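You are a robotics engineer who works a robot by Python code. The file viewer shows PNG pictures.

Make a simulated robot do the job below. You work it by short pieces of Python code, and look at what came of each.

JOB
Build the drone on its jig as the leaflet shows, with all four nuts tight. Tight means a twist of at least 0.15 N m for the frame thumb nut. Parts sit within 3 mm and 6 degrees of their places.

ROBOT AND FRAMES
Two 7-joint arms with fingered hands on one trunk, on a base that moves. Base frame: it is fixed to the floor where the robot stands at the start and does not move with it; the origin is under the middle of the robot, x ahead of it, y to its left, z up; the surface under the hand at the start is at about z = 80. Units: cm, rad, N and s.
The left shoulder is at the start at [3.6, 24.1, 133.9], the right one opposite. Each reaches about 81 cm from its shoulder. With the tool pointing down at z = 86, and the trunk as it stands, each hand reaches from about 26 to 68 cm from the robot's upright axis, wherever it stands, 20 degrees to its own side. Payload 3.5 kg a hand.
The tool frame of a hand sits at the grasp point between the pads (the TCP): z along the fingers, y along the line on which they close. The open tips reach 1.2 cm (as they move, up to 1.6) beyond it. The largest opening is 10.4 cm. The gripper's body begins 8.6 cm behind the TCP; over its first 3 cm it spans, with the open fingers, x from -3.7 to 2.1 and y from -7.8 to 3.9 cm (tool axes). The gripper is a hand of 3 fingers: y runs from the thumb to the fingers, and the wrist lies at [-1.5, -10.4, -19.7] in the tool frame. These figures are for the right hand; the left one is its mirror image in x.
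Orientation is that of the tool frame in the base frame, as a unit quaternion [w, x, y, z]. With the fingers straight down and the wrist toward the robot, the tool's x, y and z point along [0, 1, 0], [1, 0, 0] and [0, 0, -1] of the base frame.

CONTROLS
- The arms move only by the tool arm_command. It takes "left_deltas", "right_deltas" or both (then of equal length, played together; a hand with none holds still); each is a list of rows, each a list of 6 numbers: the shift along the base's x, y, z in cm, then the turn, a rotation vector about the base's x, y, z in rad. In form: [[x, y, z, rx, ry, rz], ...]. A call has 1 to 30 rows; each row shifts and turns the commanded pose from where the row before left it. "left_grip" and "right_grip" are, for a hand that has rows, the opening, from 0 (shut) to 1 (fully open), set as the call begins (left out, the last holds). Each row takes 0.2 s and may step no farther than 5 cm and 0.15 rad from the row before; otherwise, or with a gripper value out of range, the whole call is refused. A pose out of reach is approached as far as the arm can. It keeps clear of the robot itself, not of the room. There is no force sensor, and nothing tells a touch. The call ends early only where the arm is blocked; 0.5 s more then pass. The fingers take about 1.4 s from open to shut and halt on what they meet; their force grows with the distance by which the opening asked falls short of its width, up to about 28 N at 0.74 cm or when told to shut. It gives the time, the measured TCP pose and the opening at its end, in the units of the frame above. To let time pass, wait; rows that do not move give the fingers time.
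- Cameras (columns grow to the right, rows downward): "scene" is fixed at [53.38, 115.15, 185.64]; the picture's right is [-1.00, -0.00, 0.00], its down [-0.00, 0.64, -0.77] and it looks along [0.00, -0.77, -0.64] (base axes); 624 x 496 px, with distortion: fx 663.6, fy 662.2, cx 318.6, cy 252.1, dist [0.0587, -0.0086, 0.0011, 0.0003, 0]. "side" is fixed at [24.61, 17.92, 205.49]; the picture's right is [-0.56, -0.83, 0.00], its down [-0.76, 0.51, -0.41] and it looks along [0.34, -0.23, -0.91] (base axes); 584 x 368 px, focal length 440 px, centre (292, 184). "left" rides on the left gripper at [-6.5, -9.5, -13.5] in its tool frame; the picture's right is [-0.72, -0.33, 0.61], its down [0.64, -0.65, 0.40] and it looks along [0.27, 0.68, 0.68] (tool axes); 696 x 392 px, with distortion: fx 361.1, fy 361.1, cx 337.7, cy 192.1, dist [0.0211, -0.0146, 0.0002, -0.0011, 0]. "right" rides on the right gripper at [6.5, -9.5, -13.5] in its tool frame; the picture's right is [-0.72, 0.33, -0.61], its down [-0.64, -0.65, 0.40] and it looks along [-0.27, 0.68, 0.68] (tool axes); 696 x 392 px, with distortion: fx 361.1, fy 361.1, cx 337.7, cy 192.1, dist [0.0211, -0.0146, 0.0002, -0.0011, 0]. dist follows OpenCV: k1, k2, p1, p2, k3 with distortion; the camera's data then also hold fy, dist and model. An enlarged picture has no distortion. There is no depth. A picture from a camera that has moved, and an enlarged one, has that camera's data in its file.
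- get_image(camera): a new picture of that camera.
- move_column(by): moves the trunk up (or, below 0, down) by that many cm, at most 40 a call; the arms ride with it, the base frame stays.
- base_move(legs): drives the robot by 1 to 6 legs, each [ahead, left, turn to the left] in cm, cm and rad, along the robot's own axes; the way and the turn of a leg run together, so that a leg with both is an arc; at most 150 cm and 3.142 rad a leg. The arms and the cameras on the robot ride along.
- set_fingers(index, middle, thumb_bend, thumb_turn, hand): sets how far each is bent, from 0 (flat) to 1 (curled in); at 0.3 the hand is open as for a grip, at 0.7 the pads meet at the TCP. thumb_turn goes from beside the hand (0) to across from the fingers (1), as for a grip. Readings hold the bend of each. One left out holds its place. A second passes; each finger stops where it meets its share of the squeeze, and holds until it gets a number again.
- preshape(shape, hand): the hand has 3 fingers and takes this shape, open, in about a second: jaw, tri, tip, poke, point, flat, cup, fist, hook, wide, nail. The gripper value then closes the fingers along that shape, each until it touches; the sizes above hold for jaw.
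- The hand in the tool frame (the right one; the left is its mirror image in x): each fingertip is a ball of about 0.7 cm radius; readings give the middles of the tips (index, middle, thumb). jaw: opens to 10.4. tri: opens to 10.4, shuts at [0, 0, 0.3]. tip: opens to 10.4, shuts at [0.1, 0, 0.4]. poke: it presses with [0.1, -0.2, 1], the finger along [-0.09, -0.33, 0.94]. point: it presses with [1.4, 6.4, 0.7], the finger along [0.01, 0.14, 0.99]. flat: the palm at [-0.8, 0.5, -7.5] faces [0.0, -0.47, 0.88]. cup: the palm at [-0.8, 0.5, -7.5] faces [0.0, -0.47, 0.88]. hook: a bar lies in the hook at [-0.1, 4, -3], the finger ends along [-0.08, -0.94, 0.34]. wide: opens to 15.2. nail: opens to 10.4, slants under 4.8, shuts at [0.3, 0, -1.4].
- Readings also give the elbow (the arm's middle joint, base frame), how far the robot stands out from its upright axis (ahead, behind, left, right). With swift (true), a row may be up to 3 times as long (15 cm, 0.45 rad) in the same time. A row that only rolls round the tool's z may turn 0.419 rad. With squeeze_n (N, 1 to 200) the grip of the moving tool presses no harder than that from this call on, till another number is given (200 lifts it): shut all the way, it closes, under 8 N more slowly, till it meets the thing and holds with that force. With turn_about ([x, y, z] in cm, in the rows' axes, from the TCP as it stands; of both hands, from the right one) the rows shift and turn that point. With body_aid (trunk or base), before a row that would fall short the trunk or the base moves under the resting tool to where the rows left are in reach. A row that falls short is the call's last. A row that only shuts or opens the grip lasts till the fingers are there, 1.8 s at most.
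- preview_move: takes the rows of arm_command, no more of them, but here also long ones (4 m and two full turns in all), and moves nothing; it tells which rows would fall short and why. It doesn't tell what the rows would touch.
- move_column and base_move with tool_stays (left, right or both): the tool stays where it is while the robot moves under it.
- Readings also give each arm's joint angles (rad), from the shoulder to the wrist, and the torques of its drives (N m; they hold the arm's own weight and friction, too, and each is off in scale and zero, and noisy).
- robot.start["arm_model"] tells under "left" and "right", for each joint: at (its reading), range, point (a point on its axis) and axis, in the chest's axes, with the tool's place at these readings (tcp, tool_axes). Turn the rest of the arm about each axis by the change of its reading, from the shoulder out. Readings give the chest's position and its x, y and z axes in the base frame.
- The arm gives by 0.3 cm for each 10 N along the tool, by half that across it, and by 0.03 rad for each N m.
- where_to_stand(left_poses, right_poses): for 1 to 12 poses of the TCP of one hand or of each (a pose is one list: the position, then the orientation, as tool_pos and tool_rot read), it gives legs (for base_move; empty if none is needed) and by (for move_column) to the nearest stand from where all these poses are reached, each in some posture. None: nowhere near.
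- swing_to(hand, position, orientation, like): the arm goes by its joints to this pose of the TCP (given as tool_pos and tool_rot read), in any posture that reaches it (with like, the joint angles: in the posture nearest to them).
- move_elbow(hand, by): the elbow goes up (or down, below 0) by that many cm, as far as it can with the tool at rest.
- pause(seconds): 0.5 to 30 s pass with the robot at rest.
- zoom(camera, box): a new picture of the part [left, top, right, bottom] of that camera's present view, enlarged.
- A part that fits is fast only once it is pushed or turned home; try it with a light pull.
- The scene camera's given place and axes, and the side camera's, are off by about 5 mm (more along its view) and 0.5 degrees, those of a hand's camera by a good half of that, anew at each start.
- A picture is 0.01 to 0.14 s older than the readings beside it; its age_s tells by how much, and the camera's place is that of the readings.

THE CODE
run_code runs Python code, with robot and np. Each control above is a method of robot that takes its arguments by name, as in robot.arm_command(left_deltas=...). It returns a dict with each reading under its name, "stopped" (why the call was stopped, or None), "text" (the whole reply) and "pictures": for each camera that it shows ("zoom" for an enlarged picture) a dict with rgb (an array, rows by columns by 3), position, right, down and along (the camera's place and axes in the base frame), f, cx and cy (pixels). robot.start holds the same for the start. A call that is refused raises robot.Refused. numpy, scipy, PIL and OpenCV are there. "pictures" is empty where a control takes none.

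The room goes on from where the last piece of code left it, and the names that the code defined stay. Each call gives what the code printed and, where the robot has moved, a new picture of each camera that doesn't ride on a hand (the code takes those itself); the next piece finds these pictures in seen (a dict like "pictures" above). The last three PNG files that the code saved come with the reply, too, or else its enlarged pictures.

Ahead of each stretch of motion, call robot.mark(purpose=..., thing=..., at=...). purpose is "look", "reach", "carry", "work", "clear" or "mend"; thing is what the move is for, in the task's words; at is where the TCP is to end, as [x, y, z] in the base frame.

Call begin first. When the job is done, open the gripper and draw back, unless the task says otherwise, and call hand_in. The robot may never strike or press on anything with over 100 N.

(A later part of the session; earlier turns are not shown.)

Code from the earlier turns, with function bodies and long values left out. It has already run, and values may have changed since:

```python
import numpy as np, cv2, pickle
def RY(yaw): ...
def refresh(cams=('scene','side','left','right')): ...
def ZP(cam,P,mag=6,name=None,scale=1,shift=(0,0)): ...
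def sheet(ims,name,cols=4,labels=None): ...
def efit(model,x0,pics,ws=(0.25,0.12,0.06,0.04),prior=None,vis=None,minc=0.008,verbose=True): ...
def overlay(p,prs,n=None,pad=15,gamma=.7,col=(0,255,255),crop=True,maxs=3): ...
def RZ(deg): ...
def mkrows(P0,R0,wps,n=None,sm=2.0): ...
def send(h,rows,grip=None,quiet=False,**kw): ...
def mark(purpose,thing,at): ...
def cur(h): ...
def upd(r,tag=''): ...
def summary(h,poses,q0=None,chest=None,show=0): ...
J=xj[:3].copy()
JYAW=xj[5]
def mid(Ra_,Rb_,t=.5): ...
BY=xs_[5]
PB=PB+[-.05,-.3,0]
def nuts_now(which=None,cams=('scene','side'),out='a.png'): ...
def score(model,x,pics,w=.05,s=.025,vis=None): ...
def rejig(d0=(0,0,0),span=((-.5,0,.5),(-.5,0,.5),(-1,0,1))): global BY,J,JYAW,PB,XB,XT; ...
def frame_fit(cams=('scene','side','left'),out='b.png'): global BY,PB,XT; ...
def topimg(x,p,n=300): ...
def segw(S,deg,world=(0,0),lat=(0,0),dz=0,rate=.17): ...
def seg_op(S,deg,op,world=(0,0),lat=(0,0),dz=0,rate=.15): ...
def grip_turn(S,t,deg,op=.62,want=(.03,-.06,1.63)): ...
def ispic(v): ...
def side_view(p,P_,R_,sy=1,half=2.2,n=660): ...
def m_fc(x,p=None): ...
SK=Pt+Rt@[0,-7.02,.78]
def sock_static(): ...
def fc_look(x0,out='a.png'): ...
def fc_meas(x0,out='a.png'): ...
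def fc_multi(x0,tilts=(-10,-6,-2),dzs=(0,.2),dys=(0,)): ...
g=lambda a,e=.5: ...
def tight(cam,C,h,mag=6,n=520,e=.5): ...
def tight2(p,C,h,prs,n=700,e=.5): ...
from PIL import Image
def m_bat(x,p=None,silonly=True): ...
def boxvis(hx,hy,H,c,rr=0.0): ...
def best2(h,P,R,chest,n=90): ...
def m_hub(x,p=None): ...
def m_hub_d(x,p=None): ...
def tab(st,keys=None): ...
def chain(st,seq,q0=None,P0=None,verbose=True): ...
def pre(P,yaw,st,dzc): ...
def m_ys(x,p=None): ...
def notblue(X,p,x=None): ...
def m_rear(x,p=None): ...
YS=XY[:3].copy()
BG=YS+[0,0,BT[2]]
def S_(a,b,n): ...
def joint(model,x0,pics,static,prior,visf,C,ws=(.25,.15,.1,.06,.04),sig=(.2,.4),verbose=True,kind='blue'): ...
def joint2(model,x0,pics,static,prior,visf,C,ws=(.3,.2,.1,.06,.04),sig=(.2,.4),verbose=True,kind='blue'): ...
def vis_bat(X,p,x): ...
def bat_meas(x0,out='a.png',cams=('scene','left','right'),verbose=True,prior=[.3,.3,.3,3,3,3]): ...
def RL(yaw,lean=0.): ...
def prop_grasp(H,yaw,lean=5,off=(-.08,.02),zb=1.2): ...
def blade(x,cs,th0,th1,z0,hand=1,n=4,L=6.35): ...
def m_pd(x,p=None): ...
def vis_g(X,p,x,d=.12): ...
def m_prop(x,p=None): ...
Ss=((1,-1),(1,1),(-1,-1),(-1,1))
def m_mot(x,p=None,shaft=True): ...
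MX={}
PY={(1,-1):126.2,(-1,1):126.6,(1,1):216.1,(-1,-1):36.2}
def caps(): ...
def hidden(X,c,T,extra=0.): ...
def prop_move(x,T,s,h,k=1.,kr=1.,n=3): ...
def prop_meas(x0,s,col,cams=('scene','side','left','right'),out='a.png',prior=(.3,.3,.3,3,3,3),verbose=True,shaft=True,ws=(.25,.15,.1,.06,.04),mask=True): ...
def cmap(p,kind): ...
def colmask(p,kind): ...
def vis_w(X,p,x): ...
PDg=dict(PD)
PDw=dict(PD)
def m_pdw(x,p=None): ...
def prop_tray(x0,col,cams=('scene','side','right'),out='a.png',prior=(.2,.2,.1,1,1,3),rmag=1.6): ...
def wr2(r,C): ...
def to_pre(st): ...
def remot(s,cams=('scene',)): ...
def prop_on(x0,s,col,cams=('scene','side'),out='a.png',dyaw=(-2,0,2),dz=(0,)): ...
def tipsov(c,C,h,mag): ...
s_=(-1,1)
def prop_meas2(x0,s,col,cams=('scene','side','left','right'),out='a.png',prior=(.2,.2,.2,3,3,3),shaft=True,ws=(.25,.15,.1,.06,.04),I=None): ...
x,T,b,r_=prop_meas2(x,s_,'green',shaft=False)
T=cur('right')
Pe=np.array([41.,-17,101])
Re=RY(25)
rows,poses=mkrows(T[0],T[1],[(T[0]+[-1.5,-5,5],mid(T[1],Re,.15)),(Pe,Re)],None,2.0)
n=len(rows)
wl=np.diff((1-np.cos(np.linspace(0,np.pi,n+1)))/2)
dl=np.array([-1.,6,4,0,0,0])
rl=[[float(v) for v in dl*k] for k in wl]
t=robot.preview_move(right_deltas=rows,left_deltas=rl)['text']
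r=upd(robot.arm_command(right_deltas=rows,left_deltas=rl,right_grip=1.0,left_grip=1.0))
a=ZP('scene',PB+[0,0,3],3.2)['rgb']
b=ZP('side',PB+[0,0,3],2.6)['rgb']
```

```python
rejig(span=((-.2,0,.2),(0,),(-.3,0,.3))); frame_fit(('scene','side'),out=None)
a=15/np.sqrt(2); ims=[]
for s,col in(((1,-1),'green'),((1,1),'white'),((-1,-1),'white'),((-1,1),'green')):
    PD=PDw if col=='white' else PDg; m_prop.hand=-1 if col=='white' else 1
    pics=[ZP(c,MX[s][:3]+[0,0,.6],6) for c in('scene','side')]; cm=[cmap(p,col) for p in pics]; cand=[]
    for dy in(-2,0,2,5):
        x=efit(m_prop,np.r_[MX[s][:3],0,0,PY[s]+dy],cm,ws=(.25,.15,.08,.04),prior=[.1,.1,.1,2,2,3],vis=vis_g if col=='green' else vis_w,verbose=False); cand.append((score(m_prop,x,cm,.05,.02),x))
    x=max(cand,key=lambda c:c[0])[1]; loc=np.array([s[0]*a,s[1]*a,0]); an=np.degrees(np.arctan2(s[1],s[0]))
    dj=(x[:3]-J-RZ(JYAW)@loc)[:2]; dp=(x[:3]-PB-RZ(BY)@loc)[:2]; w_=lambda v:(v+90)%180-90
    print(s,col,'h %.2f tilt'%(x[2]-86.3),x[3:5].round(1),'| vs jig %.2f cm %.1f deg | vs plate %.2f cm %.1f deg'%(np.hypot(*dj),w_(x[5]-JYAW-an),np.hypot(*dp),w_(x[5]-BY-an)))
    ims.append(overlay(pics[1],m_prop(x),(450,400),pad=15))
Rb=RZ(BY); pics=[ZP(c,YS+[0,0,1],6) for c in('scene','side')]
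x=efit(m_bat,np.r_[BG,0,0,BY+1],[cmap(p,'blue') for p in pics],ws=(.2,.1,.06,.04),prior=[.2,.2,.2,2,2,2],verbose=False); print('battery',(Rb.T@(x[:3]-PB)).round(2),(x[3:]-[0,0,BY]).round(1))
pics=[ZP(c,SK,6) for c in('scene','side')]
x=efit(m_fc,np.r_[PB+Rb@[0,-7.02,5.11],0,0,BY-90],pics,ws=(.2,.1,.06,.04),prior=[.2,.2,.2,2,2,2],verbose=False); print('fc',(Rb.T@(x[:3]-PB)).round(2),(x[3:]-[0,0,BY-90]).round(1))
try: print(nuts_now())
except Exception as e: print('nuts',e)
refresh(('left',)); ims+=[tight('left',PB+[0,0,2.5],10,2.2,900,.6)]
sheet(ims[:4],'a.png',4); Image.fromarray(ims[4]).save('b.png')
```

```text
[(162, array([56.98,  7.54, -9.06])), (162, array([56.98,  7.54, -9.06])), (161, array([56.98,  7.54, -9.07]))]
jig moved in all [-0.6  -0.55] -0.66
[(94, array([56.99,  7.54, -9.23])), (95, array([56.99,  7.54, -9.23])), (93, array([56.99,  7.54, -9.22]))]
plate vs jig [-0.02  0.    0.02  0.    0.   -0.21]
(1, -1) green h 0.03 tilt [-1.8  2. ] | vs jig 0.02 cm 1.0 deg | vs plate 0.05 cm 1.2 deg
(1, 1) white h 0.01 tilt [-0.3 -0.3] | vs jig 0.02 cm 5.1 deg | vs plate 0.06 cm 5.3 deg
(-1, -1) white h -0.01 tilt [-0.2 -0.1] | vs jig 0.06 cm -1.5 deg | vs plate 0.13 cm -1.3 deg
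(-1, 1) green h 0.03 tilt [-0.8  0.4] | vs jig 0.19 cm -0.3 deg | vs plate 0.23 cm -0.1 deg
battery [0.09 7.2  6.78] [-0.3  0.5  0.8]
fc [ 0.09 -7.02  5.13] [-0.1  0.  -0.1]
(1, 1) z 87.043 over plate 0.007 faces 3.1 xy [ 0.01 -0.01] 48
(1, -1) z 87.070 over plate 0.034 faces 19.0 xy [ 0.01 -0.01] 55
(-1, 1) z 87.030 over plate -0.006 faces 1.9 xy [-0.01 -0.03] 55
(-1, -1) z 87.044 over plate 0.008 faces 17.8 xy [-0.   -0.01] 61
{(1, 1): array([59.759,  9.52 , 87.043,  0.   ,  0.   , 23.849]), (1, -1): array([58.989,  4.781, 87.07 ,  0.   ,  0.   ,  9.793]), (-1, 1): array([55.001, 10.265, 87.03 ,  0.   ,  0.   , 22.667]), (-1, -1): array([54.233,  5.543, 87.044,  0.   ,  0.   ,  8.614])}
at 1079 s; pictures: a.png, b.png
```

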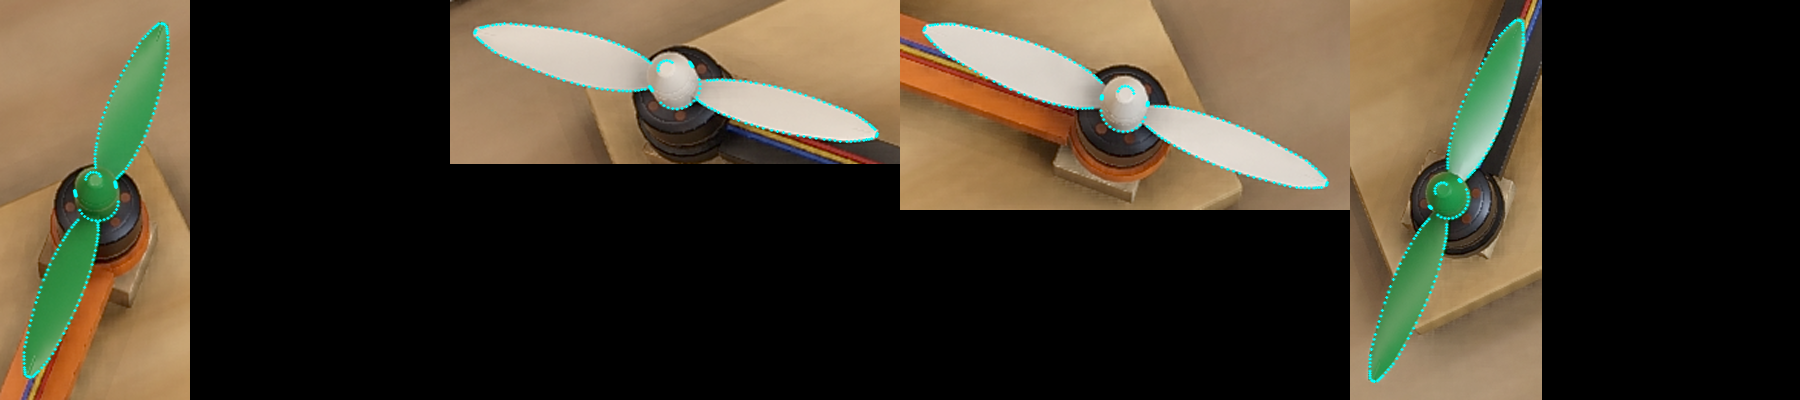

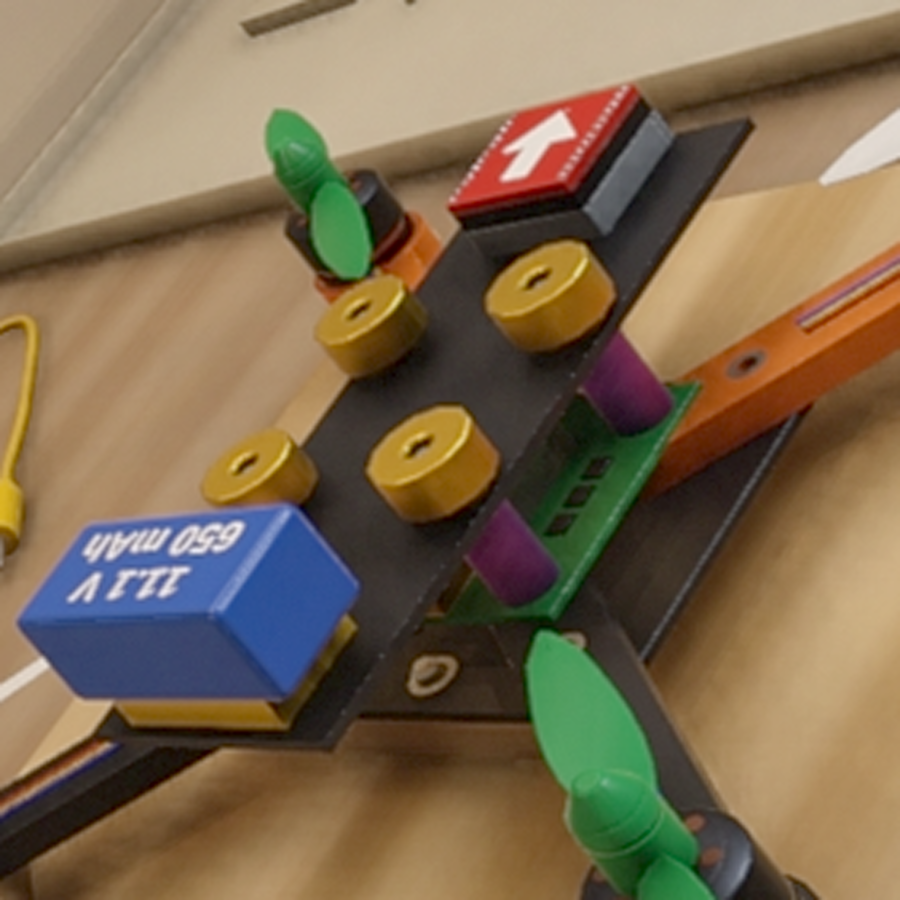

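```python
import time
A=[robot.get_image(camera=c) for c in('scene','side')]; time.sleep(1.5); B=[robot.get_image(camera=c) for c in('scene','side')]
for k in('time_s','left_width','right_width','left_tool_pos','right_tool_pos'): print(k,A[0].get(k),B[1].get(k))
for a,b,c in zip(A,B,('scene','side')):
    fa,fb=[cv2.GaussianBlur(v['pictures'][c]['rgb'].astype(np.float32).mean(2),(0,0),1.2) for v in(a,b)]; d=np.abs(fa/fa.mean()-fb/fb.mean())*fa.mean(); print(c,'largest change',d.max().round(1),np.unravel_index(d.argmax(),d.shape))
s=(1,-1); PD=dict(PDw); m_prop.hand=1; refresh(('scene','side'))
pics=[ZP(c,MX[s][:3]+[0,0,.6],6) for c in('scene','side')]
x=efit(m_prop,np.r_[MX[s][:3],0,0,PY[s]+.7],pics,ws=(.12,.08,.04),prior=[.1,.1,.1,2,2,3],vis=vis_w)
sheet([tight('scene',MX[q][:3]+[0,0,.7],2,6,450,.6) for q in Ss],'a.png',4)
```

```text
time_s None None
left_width None None
right_width None None
left_tool_pos None None
right_tool_pos None None
scene largest change 4.7 (np.int64(290), np.int64(384))
side largest change 10.2 (np.int64(233), np.int64(416))
fit [ 65.824  -4.593  86.316   0.018  -0.523 126.959] sd [0.008 0.01  0.009 0.357 0.449 0.05 ] ['scene 154/192', 'side 153/192']
at 1086 s; pictures: a.png
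```

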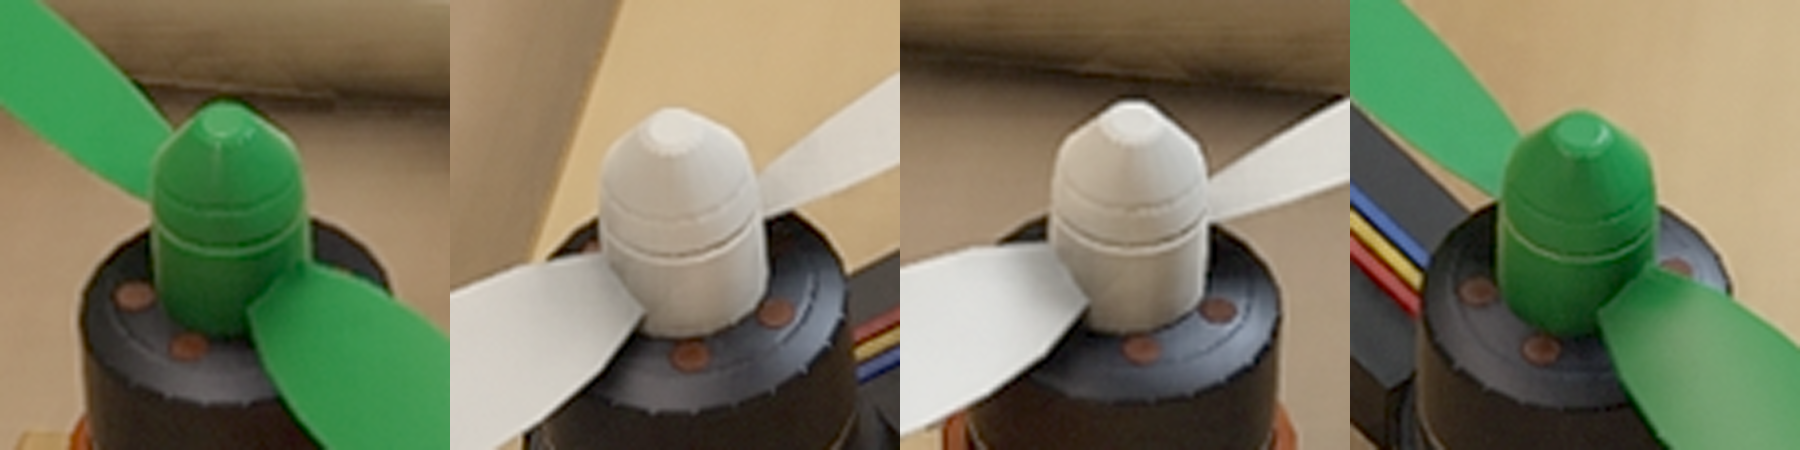

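Request:
hand_in()

```text
Handed in.
```

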